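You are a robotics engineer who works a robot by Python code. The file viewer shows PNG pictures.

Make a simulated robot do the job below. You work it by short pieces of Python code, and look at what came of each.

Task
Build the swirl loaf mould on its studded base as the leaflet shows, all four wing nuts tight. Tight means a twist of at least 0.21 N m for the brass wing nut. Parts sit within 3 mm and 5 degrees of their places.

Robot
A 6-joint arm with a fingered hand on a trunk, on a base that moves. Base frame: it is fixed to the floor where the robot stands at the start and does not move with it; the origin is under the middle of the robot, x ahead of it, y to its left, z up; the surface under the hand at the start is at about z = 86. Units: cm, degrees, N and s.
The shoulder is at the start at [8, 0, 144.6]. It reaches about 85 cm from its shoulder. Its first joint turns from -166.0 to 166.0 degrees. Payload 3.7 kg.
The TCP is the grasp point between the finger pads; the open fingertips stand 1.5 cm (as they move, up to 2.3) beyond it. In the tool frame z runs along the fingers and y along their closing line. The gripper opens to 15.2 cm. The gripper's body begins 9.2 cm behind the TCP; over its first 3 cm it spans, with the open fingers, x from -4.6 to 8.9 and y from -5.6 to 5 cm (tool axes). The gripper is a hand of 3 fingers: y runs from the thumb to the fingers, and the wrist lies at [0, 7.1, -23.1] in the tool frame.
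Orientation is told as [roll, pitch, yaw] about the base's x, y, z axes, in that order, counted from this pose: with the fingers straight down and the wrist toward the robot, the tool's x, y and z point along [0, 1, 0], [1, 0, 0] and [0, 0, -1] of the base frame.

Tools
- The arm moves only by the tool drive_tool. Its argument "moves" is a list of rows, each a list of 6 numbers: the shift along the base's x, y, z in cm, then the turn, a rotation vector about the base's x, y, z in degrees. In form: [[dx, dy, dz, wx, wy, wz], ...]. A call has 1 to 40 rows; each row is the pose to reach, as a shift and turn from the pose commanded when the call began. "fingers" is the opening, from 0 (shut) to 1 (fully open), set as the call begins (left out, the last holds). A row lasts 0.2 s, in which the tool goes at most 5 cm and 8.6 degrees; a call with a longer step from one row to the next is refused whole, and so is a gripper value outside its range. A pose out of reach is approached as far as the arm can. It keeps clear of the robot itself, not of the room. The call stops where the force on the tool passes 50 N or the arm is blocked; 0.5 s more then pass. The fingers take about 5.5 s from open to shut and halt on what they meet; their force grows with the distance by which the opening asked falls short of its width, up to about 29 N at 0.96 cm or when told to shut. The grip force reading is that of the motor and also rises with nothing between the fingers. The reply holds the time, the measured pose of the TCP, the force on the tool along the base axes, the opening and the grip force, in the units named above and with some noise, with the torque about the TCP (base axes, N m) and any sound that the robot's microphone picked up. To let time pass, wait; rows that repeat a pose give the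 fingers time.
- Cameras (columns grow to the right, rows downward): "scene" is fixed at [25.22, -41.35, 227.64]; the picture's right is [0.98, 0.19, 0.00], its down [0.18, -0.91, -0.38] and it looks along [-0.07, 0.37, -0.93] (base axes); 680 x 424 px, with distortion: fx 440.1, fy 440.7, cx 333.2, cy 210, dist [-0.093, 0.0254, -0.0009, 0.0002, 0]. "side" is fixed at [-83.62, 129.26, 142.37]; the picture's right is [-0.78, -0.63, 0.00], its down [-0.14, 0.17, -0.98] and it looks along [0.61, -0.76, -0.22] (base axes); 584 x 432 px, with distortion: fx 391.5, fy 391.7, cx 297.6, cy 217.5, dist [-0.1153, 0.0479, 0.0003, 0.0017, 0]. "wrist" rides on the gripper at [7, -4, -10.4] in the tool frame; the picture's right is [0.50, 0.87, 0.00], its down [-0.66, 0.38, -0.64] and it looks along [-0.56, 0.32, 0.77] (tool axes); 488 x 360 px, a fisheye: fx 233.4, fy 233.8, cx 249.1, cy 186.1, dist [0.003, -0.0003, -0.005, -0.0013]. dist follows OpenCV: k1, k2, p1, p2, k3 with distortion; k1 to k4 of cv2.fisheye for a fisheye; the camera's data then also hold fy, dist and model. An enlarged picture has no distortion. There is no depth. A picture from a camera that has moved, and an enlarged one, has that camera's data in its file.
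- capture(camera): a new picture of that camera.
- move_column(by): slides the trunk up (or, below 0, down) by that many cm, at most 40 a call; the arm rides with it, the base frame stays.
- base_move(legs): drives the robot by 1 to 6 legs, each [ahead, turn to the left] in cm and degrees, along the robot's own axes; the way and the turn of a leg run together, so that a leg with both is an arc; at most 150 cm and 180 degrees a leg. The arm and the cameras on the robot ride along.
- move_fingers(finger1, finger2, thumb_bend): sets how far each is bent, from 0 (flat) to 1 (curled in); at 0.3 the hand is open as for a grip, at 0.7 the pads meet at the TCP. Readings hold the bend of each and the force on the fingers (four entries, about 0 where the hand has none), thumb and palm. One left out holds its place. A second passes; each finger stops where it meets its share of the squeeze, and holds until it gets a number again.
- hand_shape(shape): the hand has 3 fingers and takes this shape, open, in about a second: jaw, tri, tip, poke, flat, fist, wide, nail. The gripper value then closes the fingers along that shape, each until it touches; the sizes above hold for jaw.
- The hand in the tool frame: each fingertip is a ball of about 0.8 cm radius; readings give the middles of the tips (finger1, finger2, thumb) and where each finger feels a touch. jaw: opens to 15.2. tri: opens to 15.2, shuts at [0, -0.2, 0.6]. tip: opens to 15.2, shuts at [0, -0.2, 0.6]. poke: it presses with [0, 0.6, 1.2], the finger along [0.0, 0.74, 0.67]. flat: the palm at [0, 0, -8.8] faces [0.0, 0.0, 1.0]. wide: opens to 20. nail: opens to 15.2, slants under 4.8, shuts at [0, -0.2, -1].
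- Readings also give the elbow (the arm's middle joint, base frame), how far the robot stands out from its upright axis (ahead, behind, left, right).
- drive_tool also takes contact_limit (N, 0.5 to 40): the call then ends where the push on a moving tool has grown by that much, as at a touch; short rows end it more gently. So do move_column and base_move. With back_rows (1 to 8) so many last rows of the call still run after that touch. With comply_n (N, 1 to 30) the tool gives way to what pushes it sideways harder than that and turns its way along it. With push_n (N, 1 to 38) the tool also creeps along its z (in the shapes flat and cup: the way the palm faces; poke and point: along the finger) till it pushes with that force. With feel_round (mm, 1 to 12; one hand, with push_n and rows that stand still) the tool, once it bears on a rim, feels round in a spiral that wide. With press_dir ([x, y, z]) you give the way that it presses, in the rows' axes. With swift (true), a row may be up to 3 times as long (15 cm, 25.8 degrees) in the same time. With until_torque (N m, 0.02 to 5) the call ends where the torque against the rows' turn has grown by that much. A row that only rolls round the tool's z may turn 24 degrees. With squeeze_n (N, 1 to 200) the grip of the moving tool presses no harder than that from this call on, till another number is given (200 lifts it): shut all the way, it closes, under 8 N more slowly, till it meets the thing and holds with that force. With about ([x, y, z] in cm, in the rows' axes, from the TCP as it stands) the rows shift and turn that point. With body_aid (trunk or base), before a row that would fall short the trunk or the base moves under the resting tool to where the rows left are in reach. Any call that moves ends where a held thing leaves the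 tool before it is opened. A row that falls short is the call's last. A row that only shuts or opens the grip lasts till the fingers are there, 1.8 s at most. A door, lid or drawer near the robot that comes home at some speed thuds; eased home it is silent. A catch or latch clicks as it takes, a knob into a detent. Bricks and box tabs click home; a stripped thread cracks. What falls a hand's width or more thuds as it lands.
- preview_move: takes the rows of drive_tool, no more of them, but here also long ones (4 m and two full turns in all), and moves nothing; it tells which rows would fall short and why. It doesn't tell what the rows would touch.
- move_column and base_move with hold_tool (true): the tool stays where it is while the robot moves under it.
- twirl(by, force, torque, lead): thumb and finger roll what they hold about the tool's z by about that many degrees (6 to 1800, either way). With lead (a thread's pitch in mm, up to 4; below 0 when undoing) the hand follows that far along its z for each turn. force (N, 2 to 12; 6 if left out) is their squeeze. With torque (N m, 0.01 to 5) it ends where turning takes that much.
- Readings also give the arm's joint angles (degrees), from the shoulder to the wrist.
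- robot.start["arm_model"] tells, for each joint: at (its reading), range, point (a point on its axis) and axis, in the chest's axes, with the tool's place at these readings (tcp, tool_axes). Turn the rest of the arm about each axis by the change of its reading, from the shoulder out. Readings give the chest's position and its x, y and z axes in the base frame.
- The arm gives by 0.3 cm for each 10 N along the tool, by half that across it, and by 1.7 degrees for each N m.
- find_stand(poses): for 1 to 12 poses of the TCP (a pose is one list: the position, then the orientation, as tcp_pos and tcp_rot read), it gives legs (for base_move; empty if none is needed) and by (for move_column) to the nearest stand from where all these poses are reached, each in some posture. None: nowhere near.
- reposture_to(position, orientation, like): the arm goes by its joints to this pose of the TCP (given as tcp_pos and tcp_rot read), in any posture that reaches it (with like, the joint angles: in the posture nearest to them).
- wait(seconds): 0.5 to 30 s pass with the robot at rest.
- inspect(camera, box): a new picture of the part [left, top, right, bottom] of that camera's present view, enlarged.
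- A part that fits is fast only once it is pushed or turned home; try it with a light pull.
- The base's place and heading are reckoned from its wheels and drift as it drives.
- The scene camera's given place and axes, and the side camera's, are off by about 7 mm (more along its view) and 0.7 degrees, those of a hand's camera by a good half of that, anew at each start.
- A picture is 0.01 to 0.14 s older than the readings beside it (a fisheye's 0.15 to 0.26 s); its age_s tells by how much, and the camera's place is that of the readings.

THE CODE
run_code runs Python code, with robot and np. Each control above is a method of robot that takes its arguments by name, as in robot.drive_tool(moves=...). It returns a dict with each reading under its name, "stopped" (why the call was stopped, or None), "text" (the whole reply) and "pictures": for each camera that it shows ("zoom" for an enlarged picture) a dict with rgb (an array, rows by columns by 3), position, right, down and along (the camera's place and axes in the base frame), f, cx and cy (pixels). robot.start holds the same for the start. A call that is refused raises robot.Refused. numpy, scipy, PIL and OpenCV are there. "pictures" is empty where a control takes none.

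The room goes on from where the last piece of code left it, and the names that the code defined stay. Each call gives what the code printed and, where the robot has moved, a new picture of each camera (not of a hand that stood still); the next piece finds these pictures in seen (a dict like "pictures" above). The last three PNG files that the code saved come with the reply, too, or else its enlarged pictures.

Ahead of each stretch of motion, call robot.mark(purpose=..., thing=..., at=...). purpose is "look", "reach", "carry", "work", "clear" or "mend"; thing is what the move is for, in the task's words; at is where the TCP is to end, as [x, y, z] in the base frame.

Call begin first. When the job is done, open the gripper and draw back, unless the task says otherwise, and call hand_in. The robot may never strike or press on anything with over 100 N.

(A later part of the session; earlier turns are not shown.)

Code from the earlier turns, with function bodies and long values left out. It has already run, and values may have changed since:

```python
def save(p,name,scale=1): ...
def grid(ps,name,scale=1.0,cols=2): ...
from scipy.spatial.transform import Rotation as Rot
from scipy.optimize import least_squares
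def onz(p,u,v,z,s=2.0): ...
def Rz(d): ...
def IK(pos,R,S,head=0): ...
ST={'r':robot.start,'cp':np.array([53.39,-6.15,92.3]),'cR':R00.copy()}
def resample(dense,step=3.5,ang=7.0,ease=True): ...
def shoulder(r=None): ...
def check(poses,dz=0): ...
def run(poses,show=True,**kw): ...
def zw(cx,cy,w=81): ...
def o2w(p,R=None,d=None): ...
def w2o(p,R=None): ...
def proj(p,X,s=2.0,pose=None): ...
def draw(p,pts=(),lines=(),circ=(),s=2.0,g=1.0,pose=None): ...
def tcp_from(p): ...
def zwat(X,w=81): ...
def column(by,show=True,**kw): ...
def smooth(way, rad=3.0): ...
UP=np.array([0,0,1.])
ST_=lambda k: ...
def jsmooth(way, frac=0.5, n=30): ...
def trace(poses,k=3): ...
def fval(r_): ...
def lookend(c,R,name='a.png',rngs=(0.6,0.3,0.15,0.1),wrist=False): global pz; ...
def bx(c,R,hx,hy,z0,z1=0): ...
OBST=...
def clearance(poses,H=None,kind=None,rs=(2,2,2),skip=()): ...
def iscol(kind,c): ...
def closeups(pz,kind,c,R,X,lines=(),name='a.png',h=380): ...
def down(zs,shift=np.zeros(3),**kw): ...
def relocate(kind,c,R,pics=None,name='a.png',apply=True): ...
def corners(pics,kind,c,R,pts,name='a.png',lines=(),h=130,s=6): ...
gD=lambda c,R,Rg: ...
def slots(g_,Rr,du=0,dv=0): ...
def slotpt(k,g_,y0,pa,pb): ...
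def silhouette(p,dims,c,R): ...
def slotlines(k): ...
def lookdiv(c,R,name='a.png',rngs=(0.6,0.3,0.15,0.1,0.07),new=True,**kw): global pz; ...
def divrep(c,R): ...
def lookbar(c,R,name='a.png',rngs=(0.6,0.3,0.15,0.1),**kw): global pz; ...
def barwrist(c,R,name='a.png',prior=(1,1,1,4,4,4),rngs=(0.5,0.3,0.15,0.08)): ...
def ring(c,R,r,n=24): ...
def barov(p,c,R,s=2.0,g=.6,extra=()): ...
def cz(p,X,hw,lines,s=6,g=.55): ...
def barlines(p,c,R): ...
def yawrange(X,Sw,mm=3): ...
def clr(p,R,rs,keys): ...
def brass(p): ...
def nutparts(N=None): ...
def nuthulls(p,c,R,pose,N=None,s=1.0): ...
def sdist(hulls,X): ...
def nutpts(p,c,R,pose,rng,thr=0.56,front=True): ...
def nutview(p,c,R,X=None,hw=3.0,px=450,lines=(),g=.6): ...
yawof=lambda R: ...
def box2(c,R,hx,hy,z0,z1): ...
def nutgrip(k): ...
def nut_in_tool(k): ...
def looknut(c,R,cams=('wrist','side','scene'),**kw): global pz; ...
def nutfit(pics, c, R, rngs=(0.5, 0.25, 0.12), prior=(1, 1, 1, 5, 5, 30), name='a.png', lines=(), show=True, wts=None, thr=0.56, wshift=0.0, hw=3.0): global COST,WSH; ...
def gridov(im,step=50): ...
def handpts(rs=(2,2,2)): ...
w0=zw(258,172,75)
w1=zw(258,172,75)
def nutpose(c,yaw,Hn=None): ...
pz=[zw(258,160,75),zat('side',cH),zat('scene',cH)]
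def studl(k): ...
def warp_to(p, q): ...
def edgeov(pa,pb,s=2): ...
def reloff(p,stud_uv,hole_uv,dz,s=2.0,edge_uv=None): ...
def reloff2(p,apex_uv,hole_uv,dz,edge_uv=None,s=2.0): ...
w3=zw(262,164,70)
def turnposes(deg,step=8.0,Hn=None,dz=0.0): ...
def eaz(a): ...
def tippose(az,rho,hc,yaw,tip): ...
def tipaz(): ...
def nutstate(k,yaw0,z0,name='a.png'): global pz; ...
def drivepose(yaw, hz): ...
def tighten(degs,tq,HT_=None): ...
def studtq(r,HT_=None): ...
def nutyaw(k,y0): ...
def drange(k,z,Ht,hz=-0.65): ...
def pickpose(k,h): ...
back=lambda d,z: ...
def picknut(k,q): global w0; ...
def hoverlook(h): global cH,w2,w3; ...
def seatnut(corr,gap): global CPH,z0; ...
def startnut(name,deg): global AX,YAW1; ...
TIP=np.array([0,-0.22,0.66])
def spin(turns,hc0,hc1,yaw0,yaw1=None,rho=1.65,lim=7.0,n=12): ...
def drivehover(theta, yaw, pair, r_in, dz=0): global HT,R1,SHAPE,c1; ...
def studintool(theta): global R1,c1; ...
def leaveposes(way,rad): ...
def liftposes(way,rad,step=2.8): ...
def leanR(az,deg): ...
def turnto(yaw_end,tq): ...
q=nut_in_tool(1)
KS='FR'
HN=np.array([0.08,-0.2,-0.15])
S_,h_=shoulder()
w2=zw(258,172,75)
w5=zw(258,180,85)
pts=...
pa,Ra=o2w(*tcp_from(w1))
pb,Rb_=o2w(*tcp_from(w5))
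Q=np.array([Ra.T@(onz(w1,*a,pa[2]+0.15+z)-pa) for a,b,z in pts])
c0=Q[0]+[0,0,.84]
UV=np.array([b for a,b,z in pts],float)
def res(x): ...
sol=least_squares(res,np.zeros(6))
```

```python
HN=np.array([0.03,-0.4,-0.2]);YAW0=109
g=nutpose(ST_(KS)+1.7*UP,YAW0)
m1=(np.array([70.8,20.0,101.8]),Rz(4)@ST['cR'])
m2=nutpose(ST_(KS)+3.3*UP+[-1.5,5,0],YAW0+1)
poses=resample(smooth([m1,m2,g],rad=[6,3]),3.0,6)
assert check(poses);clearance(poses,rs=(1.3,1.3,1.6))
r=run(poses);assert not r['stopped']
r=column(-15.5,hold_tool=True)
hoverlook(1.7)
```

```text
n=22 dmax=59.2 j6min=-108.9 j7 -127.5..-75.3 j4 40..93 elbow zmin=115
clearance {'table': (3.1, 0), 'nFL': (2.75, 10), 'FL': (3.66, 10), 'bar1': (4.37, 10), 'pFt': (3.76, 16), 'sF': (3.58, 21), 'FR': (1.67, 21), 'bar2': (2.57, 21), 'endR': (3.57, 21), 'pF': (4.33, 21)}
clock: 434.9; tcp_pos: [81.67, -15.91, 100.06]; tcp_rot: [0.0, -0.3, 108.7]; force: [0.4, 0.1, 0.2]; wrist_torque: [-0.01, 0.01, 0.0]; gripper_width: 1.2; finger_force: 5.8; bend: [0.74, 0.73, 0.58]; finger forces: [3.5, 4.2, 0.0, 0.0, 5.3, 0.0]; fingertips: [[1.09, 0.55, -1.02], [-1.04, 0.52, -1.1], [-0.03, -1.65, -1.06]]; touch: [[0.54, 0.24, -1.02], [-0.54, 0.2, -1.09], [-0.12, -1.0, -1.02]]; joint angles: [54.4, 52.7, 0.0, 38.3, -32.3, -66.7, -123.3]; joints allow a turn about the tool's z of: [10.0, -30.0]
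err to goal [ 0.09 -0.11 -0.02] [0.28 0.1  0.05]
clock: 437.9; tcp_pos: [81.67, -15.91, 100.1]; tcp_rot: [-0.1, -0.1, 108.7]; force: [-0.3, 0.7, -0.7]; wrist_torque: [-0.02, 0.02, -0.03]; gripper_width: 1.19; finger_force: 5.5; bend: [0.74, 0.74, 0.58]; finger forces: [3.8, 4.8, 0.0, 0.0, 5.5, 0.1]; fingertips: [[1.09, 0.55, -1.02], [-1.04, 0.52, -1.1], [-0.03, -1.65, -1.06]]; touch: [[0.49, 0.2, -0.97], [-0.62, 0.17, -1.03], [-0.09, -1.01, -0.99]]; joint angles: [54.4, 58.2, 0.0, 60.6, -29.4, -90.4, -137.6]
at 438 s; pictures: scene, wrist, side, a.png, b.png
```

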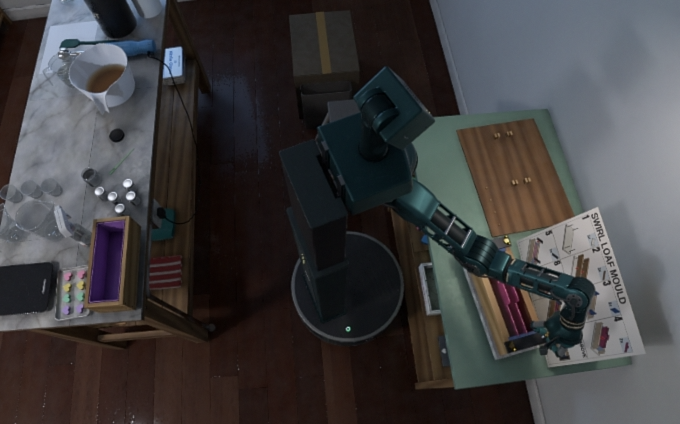

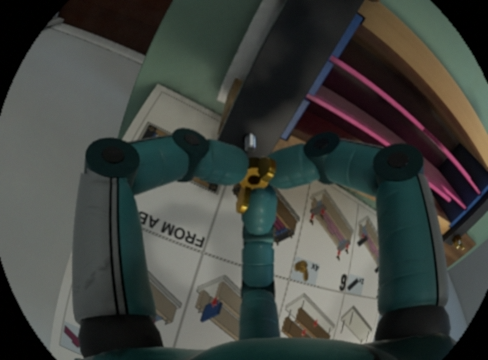

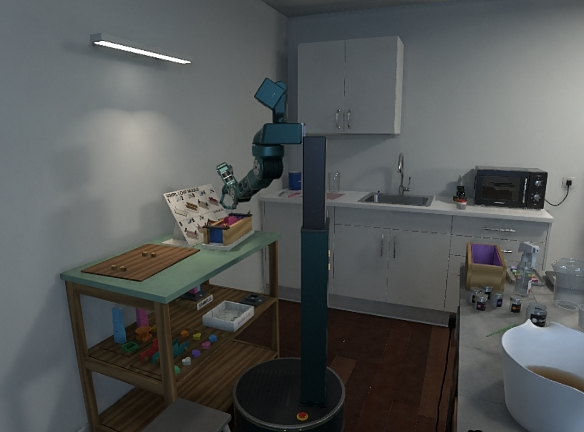

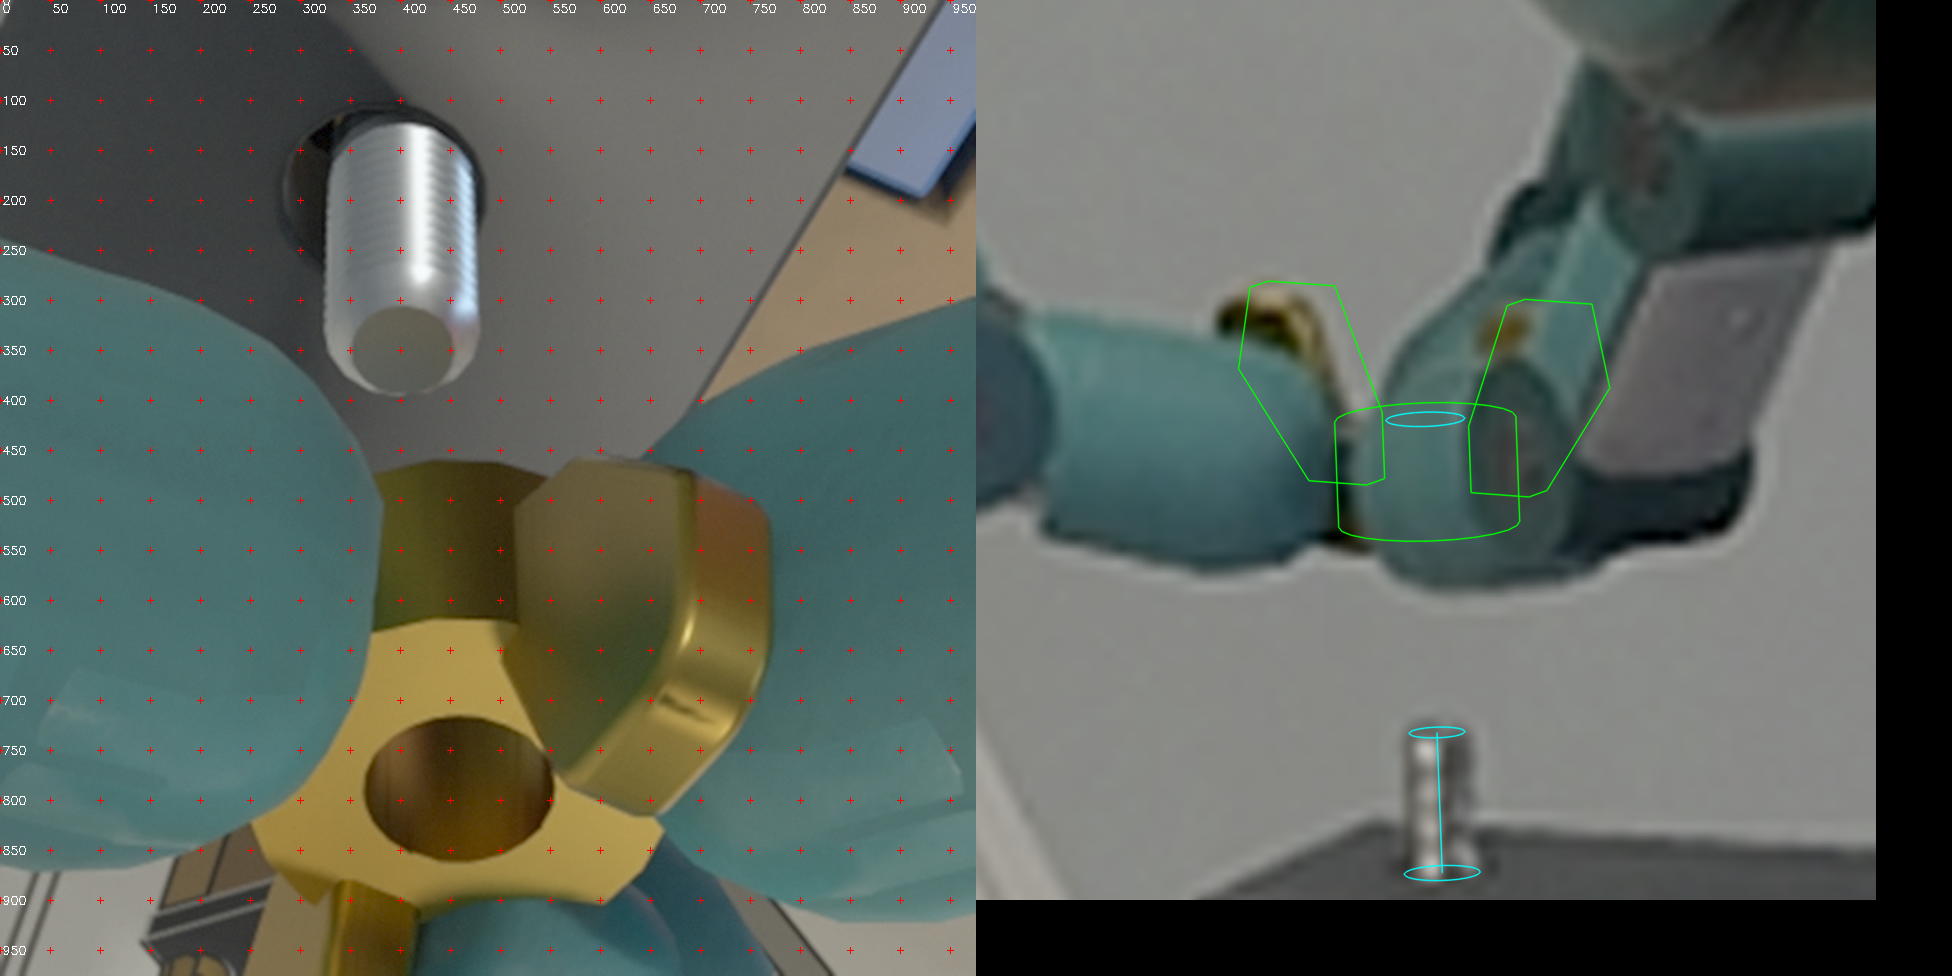

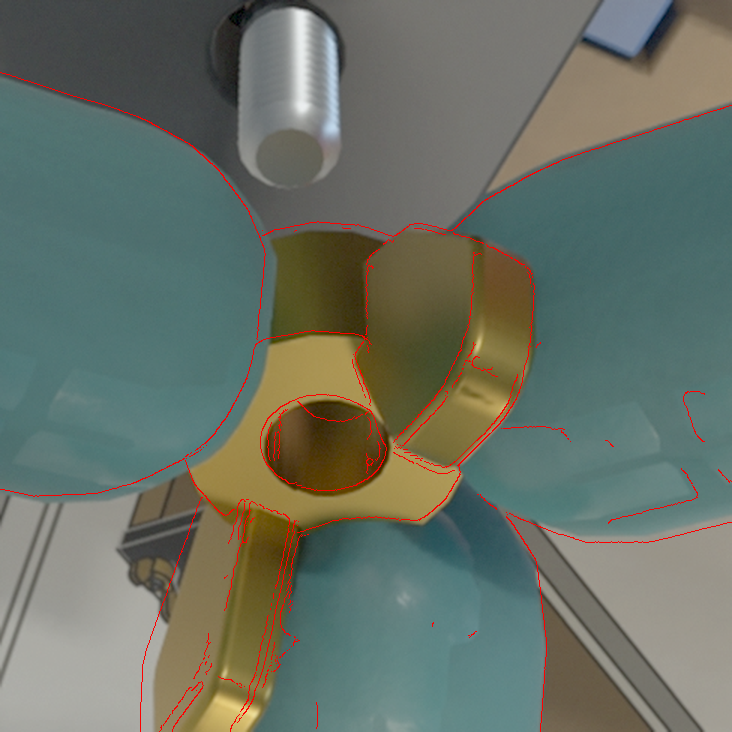

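```python
a,b=reloff(w3,(402,350),(459,788),1.57,edge_uv=(460,460))
print(a,b,a-b)
```

```text
stud-model [ 0.18 -0.1   0.04] nut-stud [0.03 0.29 2.41] side right -0.24133100796184806 along wrist view 0.24764787325946752 [0.63 0.78]
bottom centre along view 0.1995642714235759
[ 82.41 -15.68  98.62] [ 82.45 -15.38 101.03] [-0.03 -0.29 -2.41]
at 438 s; pictures: none, as the robot has not moved
```

```python
robot.mark(purpose='carry',thing='fourth wing nut',at=[float(x) for x in ST['cp']+np.array([-0.01,-0.27,-2.3])])
r=down([0.45,0.9,1.25],shift=np.array([-0.01,-0.265,0]))
hoverlook(0.32)
```

```text
n=3 dmax=55.8 j6min=-90.1 j7 -137.6..-137.1 j4 60..61 elbow zmin=113
clock: 439.0; tcp_pos: [81.81, -16.0, 98.66]; tcp_rot: [-0.1, -0.2, 108.7]; force: [0.9, 0.3, -0.7]; wrist_torque: [-0.01, -0.01, 0.02]; gripper_width: 1.19; finger_force: 5.8; bend: [0.74, 0.73, 0.58]; finger forces: [3.5, 4.5, 0.0, 0.0, 5.4, 0.0]; fingertips: [[1.09, 0.55, -1.02], [-1.04, 0.52, -1.1], [-0.03, -1.65, -1.06]]; touch: [[0.57, 0.2, -0.95], [-0.65, 0.24, -1.1], [-0.16, -0.93, -1.01]]; joint angles: [54.6, 57.4, 0.0, 59.4, -29.3, -88.7, -136.8]; joints allow a turn about the tool's z of: [40.0, -30.0]
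err to goal [ 0.24  0.07 -0.17] [ 0.22 -0.03  0.05]
at 439 s; pictures: scene, wrist, side, a.png, b.png
```

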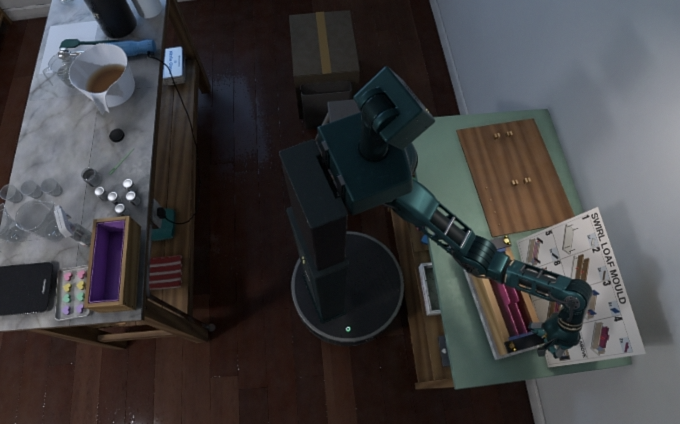

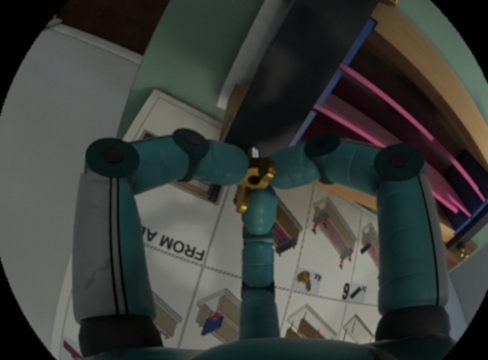

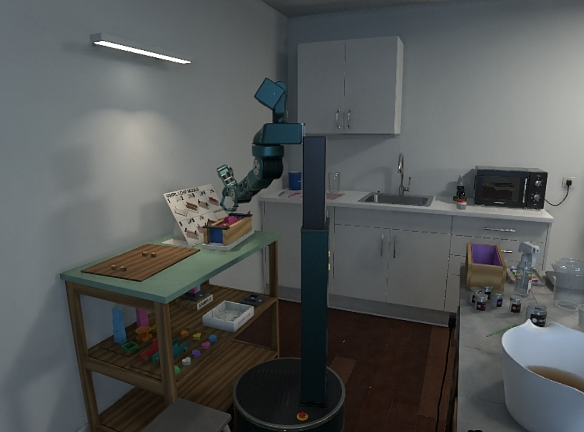

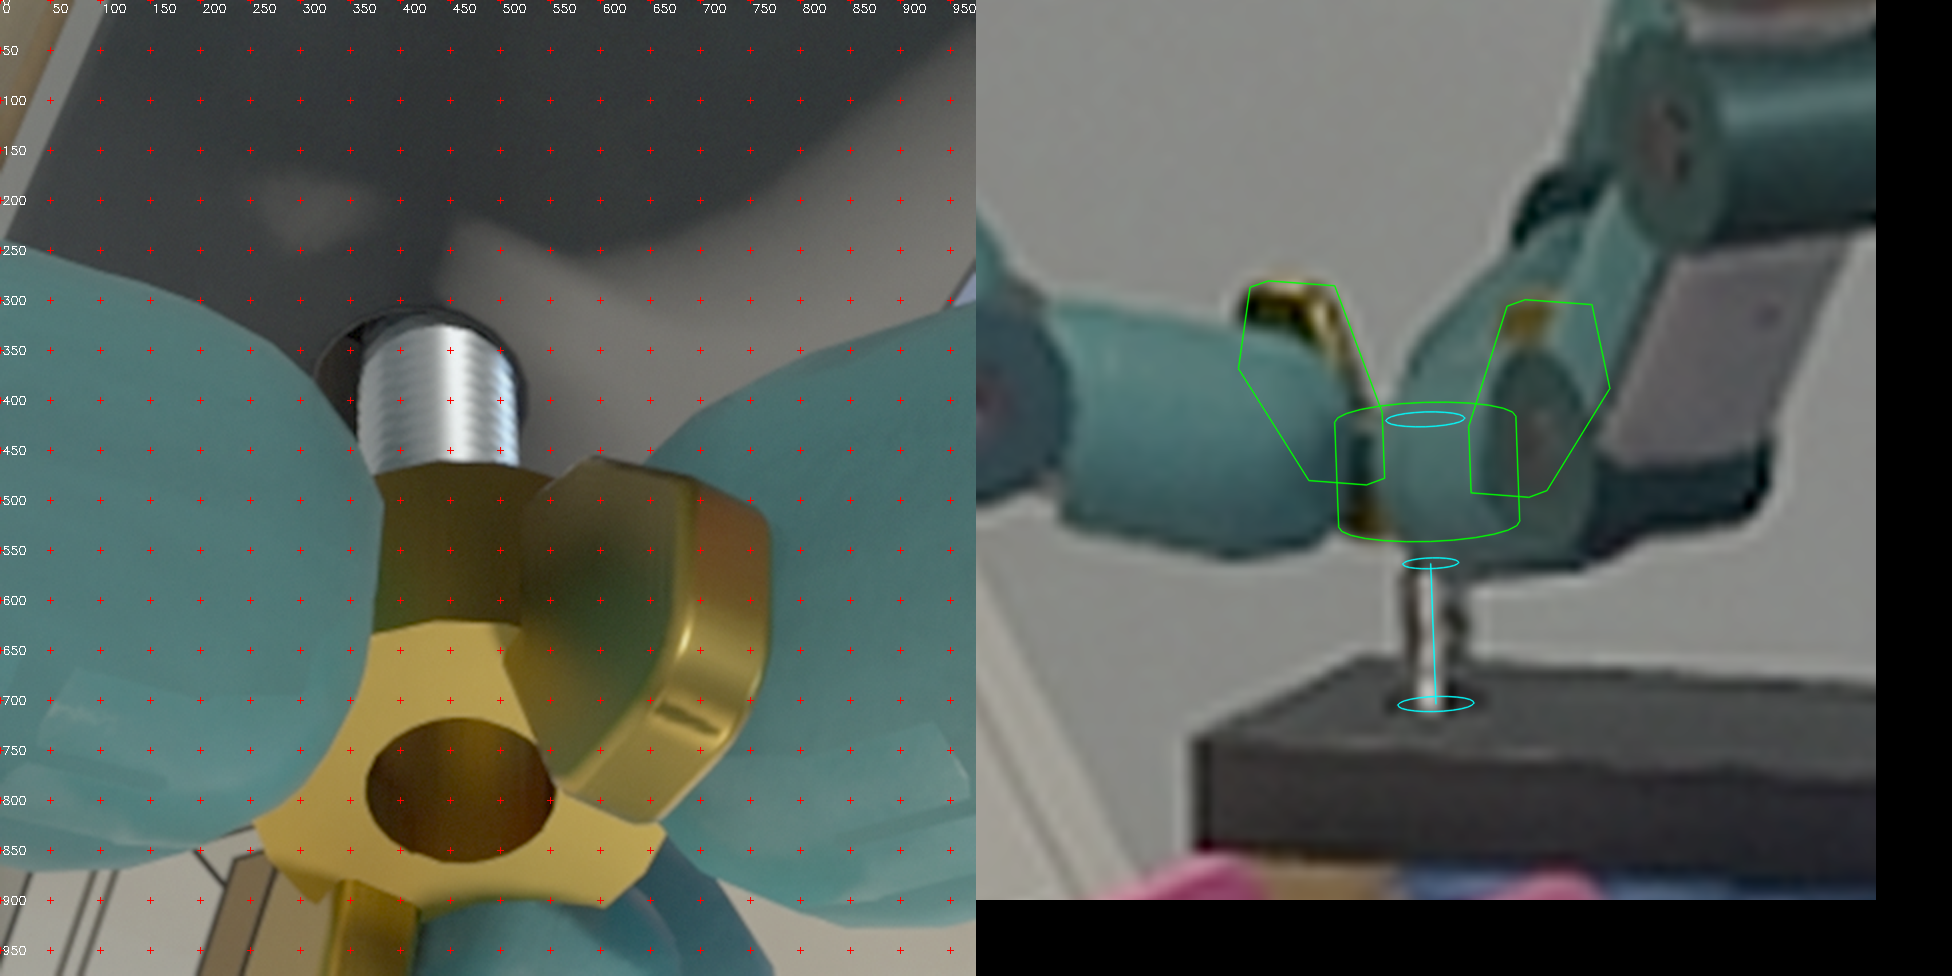

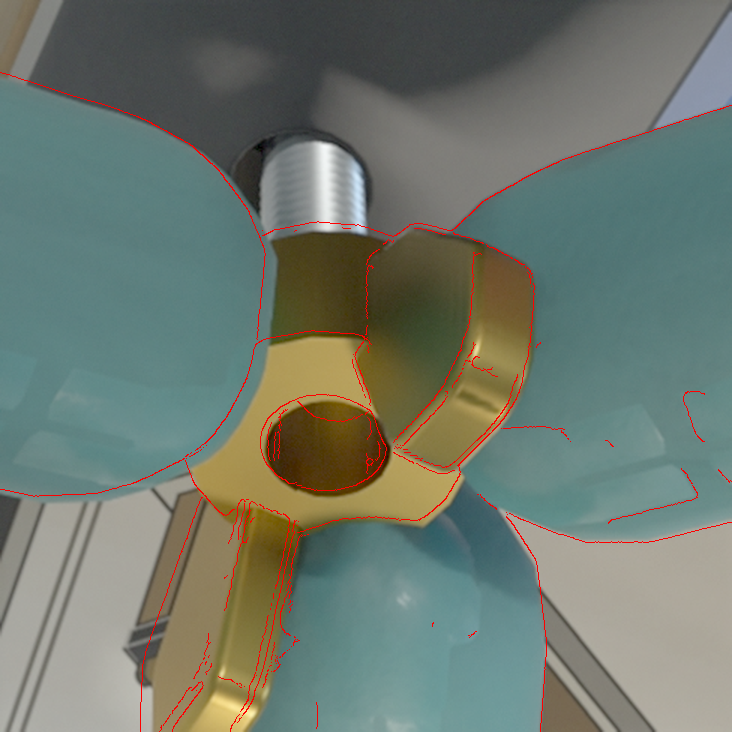

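```python
a,b=reloff2(w3,(438,325),(460,789),0.3,(460,462))
print(a-b)
```

```text
stud-model [ 0.23 -0.08  0.04] nut-stud [0.03 0.05 1.14] side right -0.06 along 0.06 [0.61 0.79 0.  ]
bottom centre along view 0.01
[-0.03 -0.05 -1.14]
at 439 s; pictures: none, as the robot has not moved
```

```python
print(seatnut(np.array([-0.02,-0.03,0]),0.3))
```

```text
n=9 dmax=56.0 j6min=-89.1 j7 -137.1..-136.3 j4 60..60 elbow zmin=112
clock: 441.4; tcp_pos: [81.79, -16.11, 97.68]; tcp_rot: [-0.1, -0.2, 108.7]; force: [0.7, 0.4, 0.4]; wrist_torque: [-0.02, -0.01, -0.01]; gripper_width: 1.24; finger_force: 5.9; bend: [0.74, 0.74, 0.58]; finger forces: [3.3, 4.7, 0.0, 0.0, 5.1, 0.0]; fingertips: [[1.09, 0.55, -1.02], [-1.04, 0.52, -1.1], [-0.03, -1.65, -1.06]]; touch: [[0.5, 0.24, -0.98], [-0.6, 0.22, -1.02], [-0.1, -0.91, -0.98]]; joint angles: [54.7, 56.6, 0.0, 58.6, -29.3, -87.3, -136.1]; joints allow a turn about the tool's z of: [40.0, -30.0]; stopped in row 9: the force on the tool changed by as much as was asked; the commanded pose now lies on the row's line, as far along as the tool got
err to goal [ 0.24 -0.01  0.07] [ 0.22 -0.03  0.05]
[ 0.    0.   -0.81]
-0.8095070528414112
at 441 s; pictures: scene, wrist, side, a.png
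```

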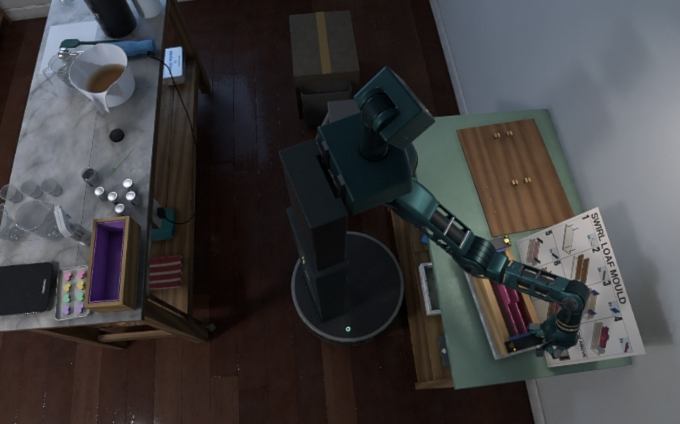

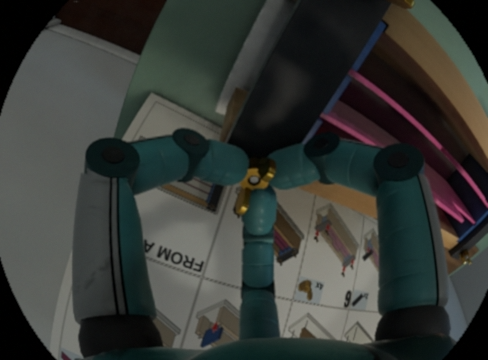

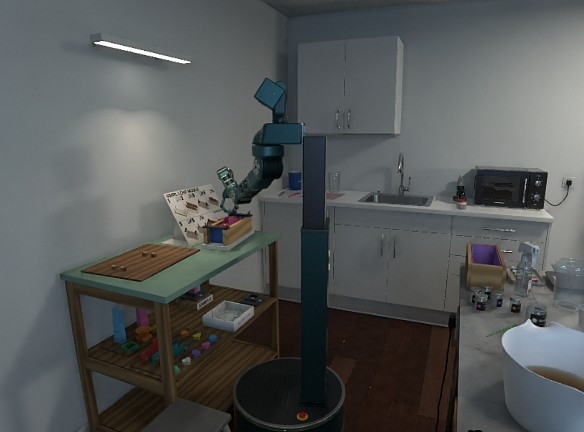

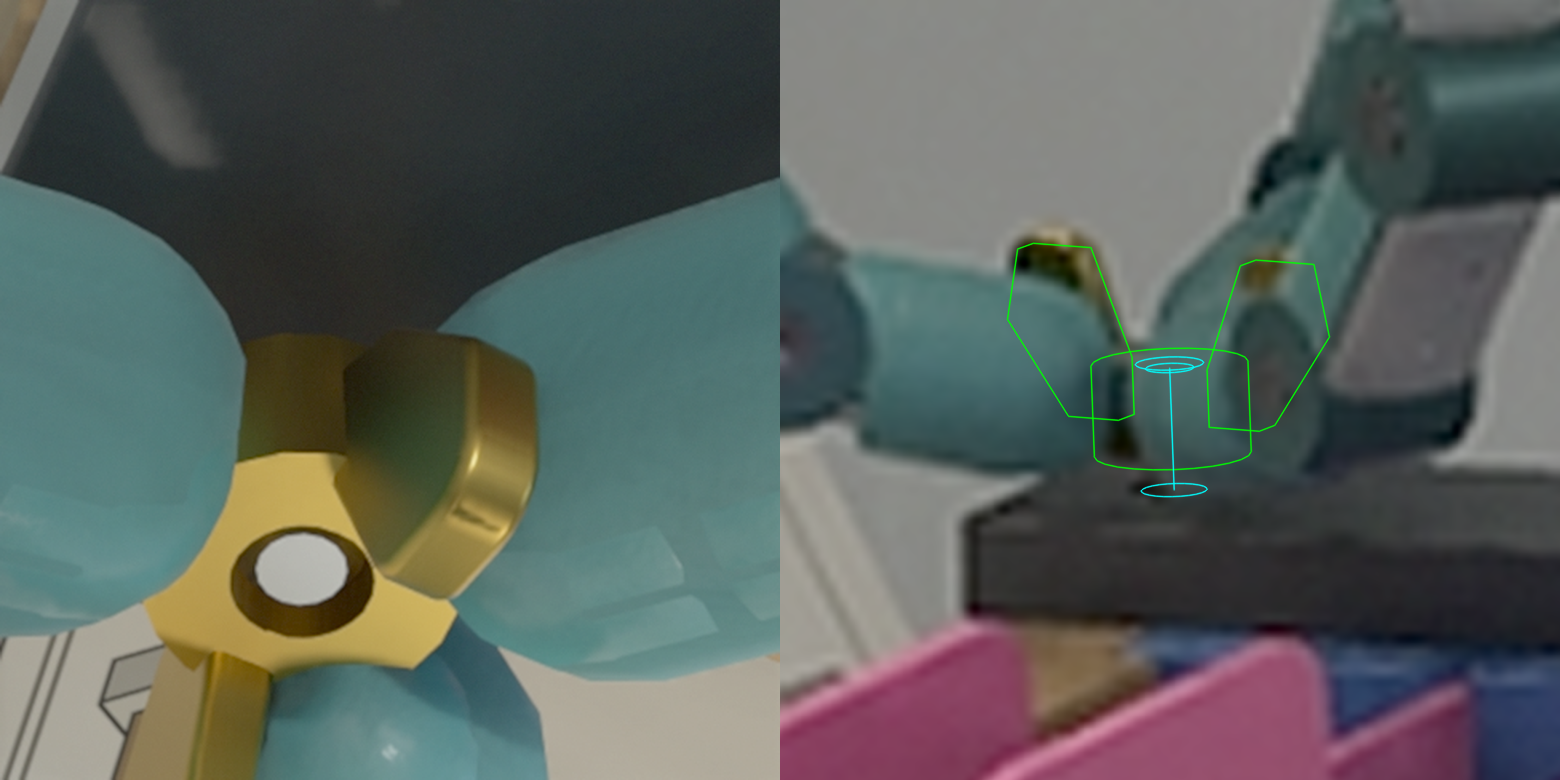

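```python
for deg in (26,30,32):
    ps=turnposes(deg);print(deg,check(ps))
    AX=ps[-1][0]+ps[-1][1]@HN;y1=YAW0-deg
    g=tippose(y1+180,2.2,1.5,y1,TIP)
    print(' poke',check([ps[-1],g]))
    m=36
    sp=[tippose(y1+180-30*(i+1),1.65,1.42+(1.16-1.42)*(i+1)/m,y1+(125-y1)*(i+1)/m,TIP) for i in range(m)]
    print(' spin',check([ps[-1],g]+sp))
```

```text
n=4 dmax=59.1 j6min=-93.6 j7 -129.6..-109.1 j4 40..55 elbow zmin=114
26 True
n=2 dmax=59.5 j6min=-93.6 j7 -111.3..-109.1 j4 37..40 elbow zmin=117
 poke True
n=38 dmax=59.5 j6min=-99.4 j7 -153.7..-109.1 j4 37..69 elbow zmin=111
 spin True
n=4 dmax=59.6 j6min=-94.1 j7 -128.6..-104.4 j4 35..54 elbow zmin=114
30 True
n=2 dmax=59.8 j6min=-94.1 j7 -107.0..-104.4 j4 34..35 elbow zmin=119
 poke True
n=38 dmax=59.8 j6min=-100.6 j7 -153.8..-104.4 j4 34..69 elbow zmin=111
 spin True
n=4 dmax=59.9 j6min=-94.2 j7 -128.1..-101.9 j4 32..54 elbow zmin=114
32 True
n=2 dmax=60.0 j6min=-94.2 j7 -104.7..-101.9 j4 32..32 elbow zmin=119
 poke True
n=38 dmax=60.0 j6min=-101.1 j7 -153.9..-101.9 j4 32..68 elbow zmin=112
 spin True
at 441 s; pictures: none, as the robot has not moved
```

```python
c1,R1=startnut('fourth wing nut',32)
```

```text
n=4 dmax=59.7 j6min=-95.1 j7 -128.5..-102.6 j4 34..55 elbow zmin=114
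clearance {'sF': (1.15, 3), 'endR': (1.14, 1), 'pF': (2.12, 0), 'bar2': (0.14, 0), 'pN': (3.92, 0)}
clock: 442.8; tcp_pos: [81.86, -16.17, 97.59]; tcp_rot: [-0.1, 0.1, 76.6]; force: [-0.6, 3.1, 3.0]; wrist_torque: [-0.07, -0.01, 0.03]; gripper_width: 1.21; finger_force: 5.7; bend: [0.74, 0.74, 0.58]; finger forces: [3.7, 6.9, 0.0, 0.0, 5.5, 0.1]; fingertips: [[1.09, 0.55, -1.02], [-1.04, 0.52, -1.1], [-0.03, -1.65, -1.06]]; touch: [[0.56, 0.11, -0.99], [-0.83, 0.13, -1.08], [-0.27, -1.02, -1.0]]; joint angles: [53.0, 68.2, 0.0, 32.4, -39.9, -94.1, -101.7]; joints allow a turn about the tool's z of: [0.0, -60.0]
err to goal [ 0.08 -0.06 -0.06] [-0.12 -0.07 -0.05]
AX [ 81.65 -16.49  97.79] [-0.03 -0.3  -0.79]
n=6 dmax=59.8 j6min=-97.0 j7 -105.3..-102.2 j4 33..36 elbow zmin=119
clock: 446.9; tcp_pos: [81.24, -18.46, 100.04]; tcp_rot: [0.1, 0.0, 76.8]; force: [-0.2, -0.7, 0.5]; wrist_torque: [0.0, 0.01, -0.01]; gripper_width: 0.0; finger_force: 0.0; bend: [0.77, 0.78, 0.92]; finger forces: [0.0, 0.1, 0.0, 0.0, 0.0, 0.0]; fingertips: [[1.63, 0.97, -3.08], [-1.48, 0.88, -3.11], [-0.02, 0.36, 0.45]]; joint angles: [55.3, 70.5, 0.0, 32.5, -39.6, -94.4, -105.1]
FR n 44 nut-studtop [ 0.01  0.02 -0.78] yaw 168.9
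at 447 s; pictures: scene, wrist, side, a.png
```

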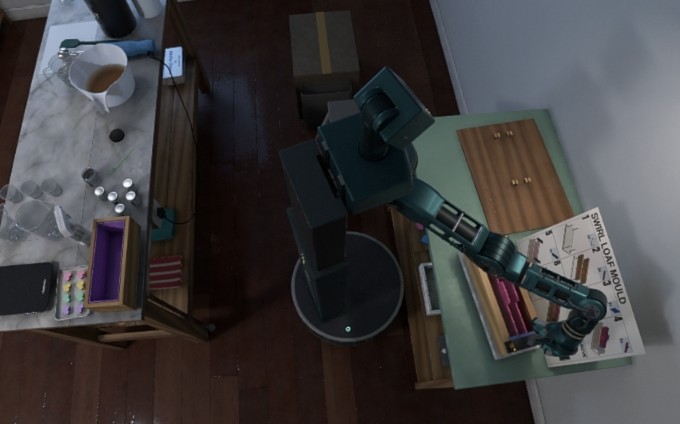

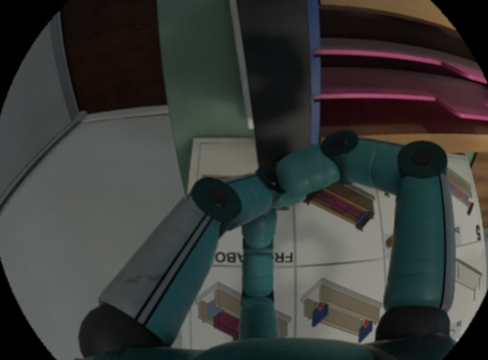

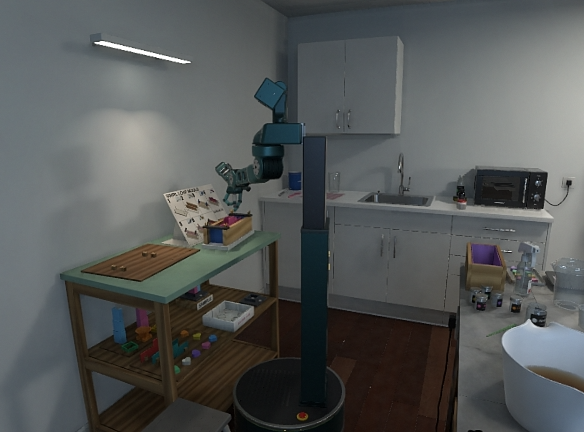

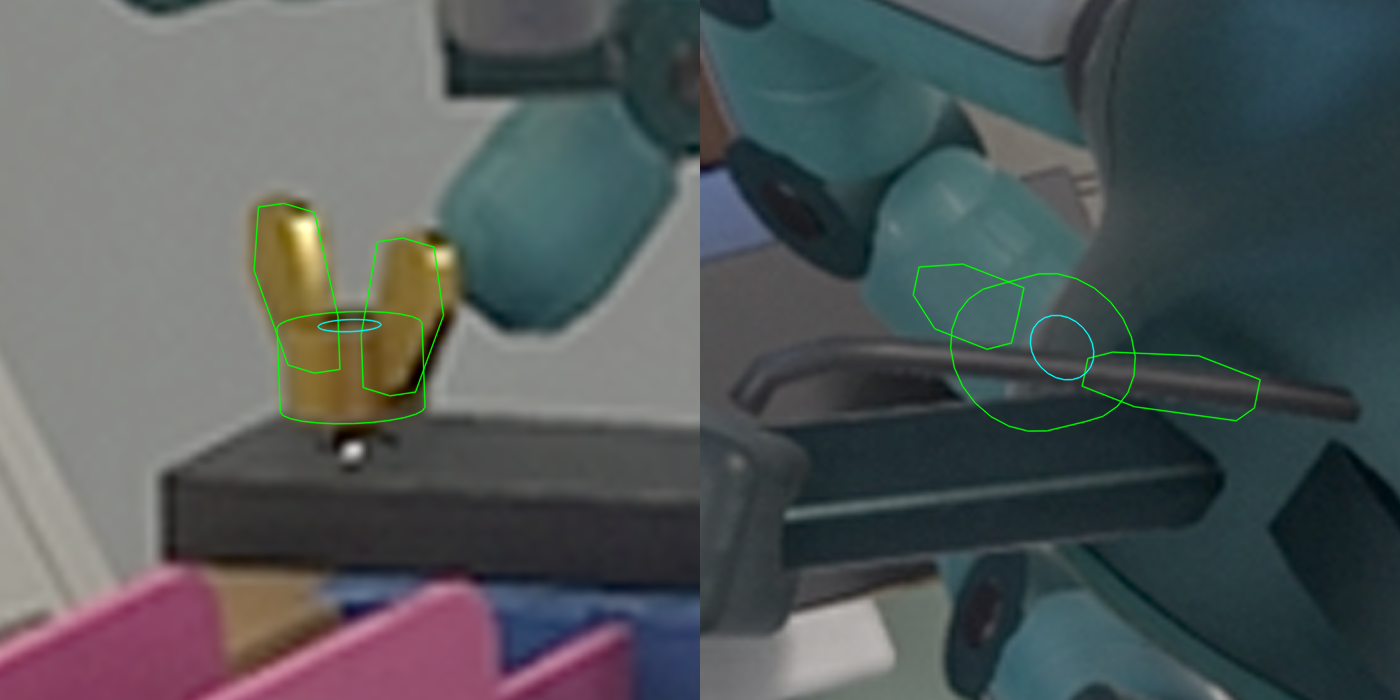

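```python
AX=AX+np.array([0.02,0.05,0.03])
r=spin(3,1.42,1.16,YAW1,120)
c1,R1=nutstate(KS,[tipaz()[0]-42+d for d in(-20,0,20)],-1.0)
```

```text
n=36 dmax=59.8 j6min=-101.5 j7 -149.2..-109.2 j4 34..68 elbow zmin=112
clock: 459.8; tcp_pos: [81.29, -17.94, 99.57]; tcp_rot: [-0.1, -0.2, 119.8]; force: [1.3, -0.4, 0.1]; wrist_torque: [0.0, 0.0, -0.01]; gripper_width: 0.0; finger_force: 0.0; bend: [0.78, 0.78, 0.89]; finger forces: [0.1, 0.0, 0.1, 0.1, 2.0, 0.0]; fingertips: [[1.7, 1.01, -3.47], [-1.72, 1.03, -3.38], [-0.05, -0.09, 0.72]]; touch: [-, -, [0.25, 0.49, 0.69]]; joint angles: [57.6, 56.7, 0.0, 62.8, -21.9, -85.7, -149.2]; joints allow a turn about the tool's z of: [50.0, -20.0]
err to goal [ 0.1  -0.09 -0.07] [0.22 0.01 0.15]
tip [-103.21    1.65    1.16]
FR n 50 nut-studtop [-0.02 -0.02 -1.03] yaw 53.5
at 460 s; pictures: scene, wrist, side, a.png
```

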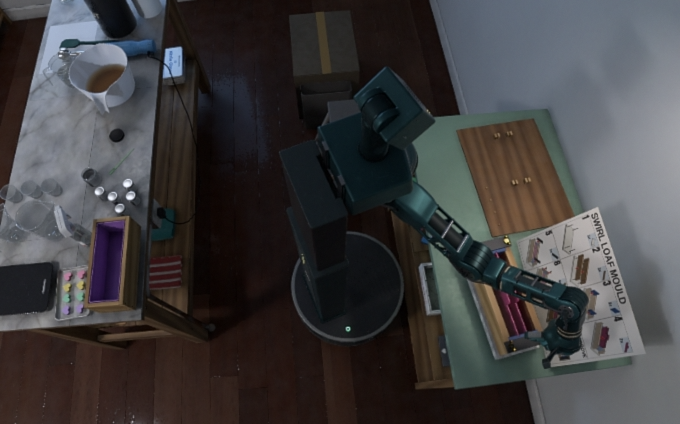

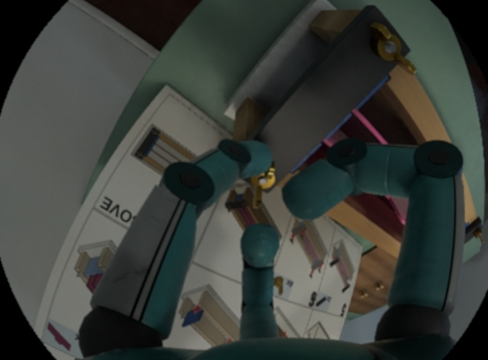

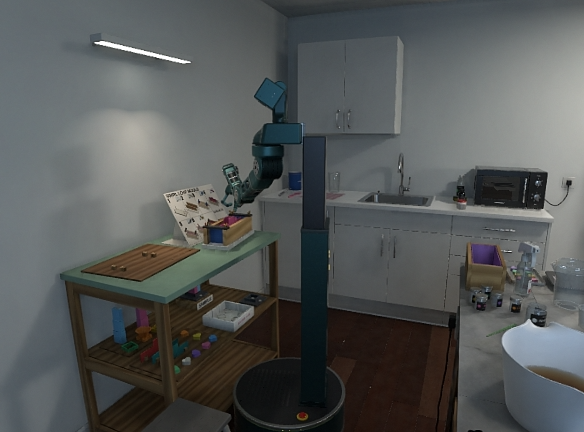

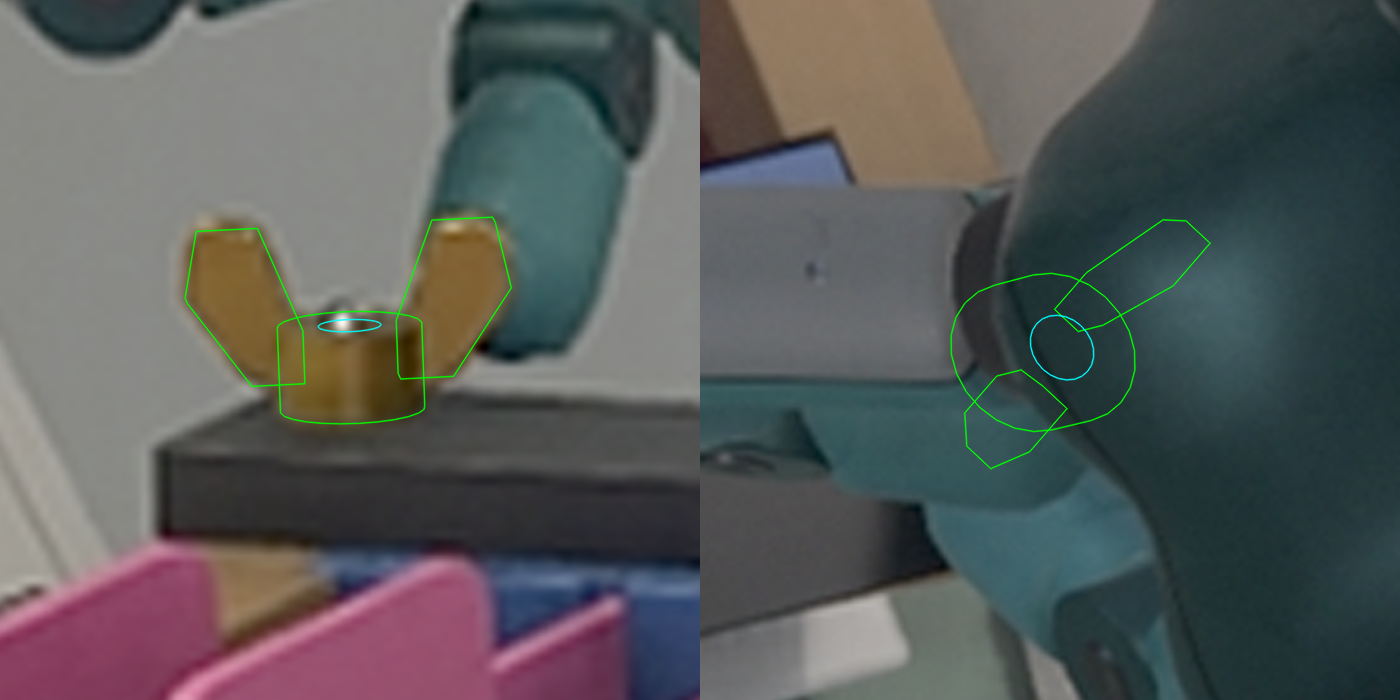

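```python
r=spin(2,1.16,1.02,120,130)
c1,R1=nutstate(KS,[tipaz()[0]-42+d for d in(-20,0,20)],-1.1)
```

```text
n=24 dmax=56.2 j6min=-90.3 j7 -158.8..-149.1 j4 58..73 elbow zmin=110
clock: 466.3; tcp_pos: [79.94, -15.43, 99.59]; tcp_rot: [0.2, 0.0, 126.4]; force: [-1.8, -0.5, 0.6]; wrist_torque: [0.02, 0.0, -0.02]; gripper_width: 0.0; finger_force: 0.0; bend: [0.78, 0.78, 0.93]; finger forces: [0.0, 0.1, 0.1, 0.0, 1.9, 0.0]; fingertips: [[1.7, 1.01, -3.47], [-1.72, 1.03, -3.38], [0.02, 0.35, 0.46]]; touch: [-, -, [-0.75, -0.35, 0.15]]; joint angles: [56.3, 52.0, 0.0, 73.0, -19.3, -89.3, -155.4]; joints allow a turn about the tool's z of: [70.0, -10.0]; stopped in row 17: the force on the tool changed by as much as was asked; the commanded pose now lies on the row's line, as far along as the tool got
err to goal [-1.22  2.44  0.09] [-0.12  0.16 -3.25]
tip [152.69   1.81   1.11]
FR n 7 nut-studtop [-0.01 -0.01 -1.12] yaw 116.6
at 466 s; pictures: scene, wrist, side, a.png
```

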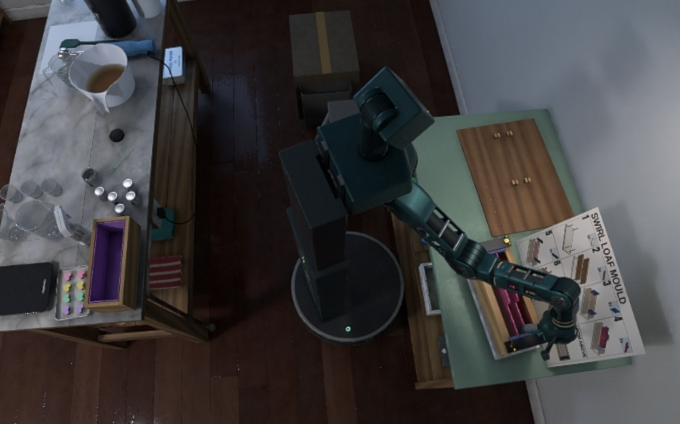

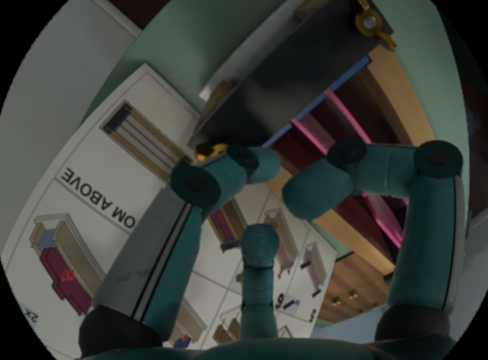

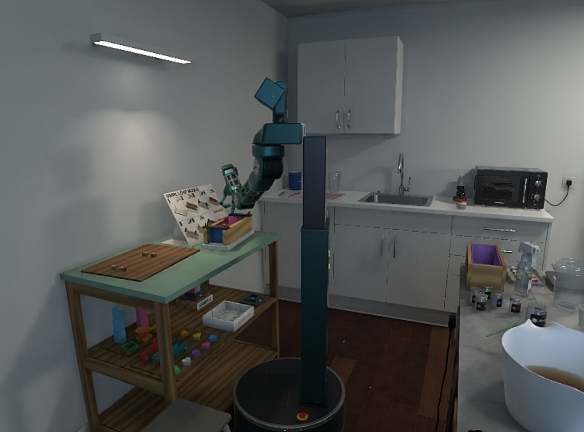

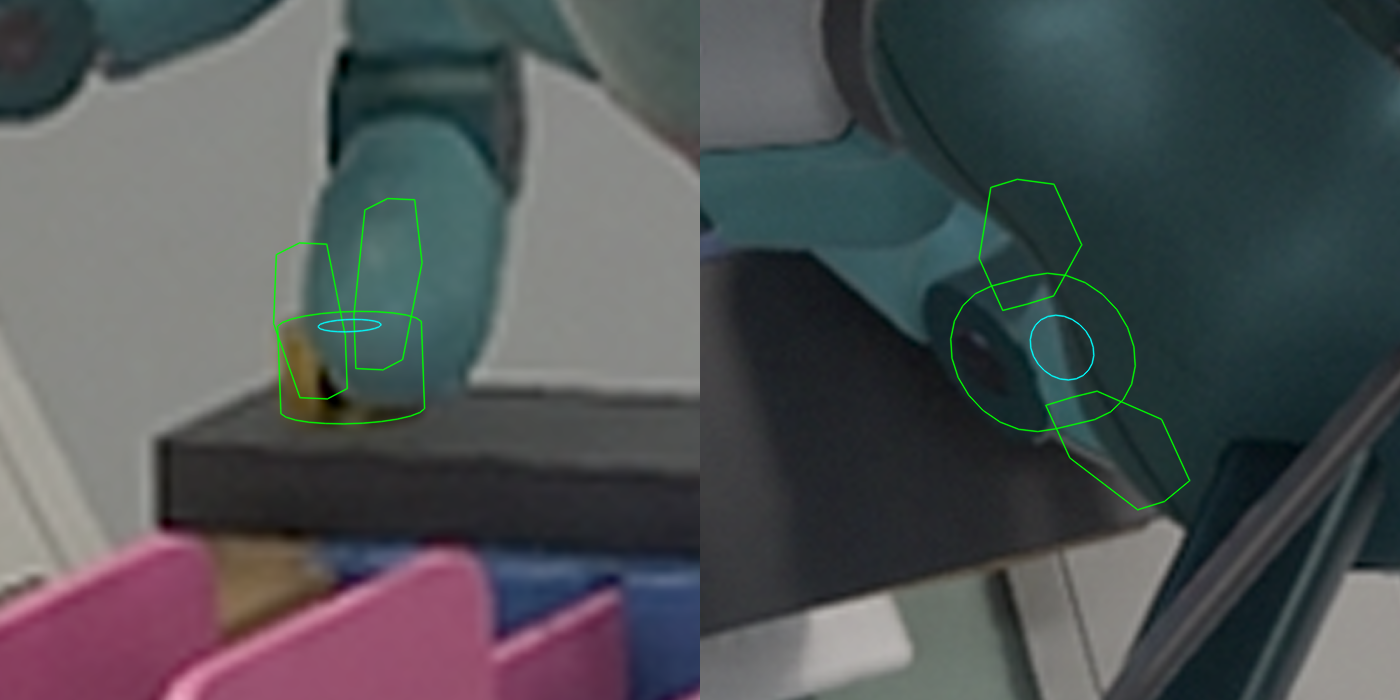

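```python
wb=zwat(ST_(KS),90)
for y in (115,128,140):
    cw,Rw=nutfit([wb],ST_(KS)-1.12*UP,Rz(y),prior=(.5,.5,.3,.5,.5,20),name='b.png' if y==128 else None,show=(y==128),hw=3.5)
    print(y,cw-ST_(KS),yawof(Rw))
grid([nutview(pz[0],ST_(KS)-1.12*UP,Rz(y),hw=3.0,px=600,g=.7) for y in(122,128,134)],'a.png',1)
```

```text
115 [ 0.09 -0.07 -0.9 ] 131.09500918081656
['wrist:390 med0.009'] [0. 0. 0.]
128 [ 0.1  -0.07 -0.91] 131.14699198079916
140 [ 0.1  -0.07 -0.91] 131.1937194079567
at 466 s; pictures: b.png, a.png
```

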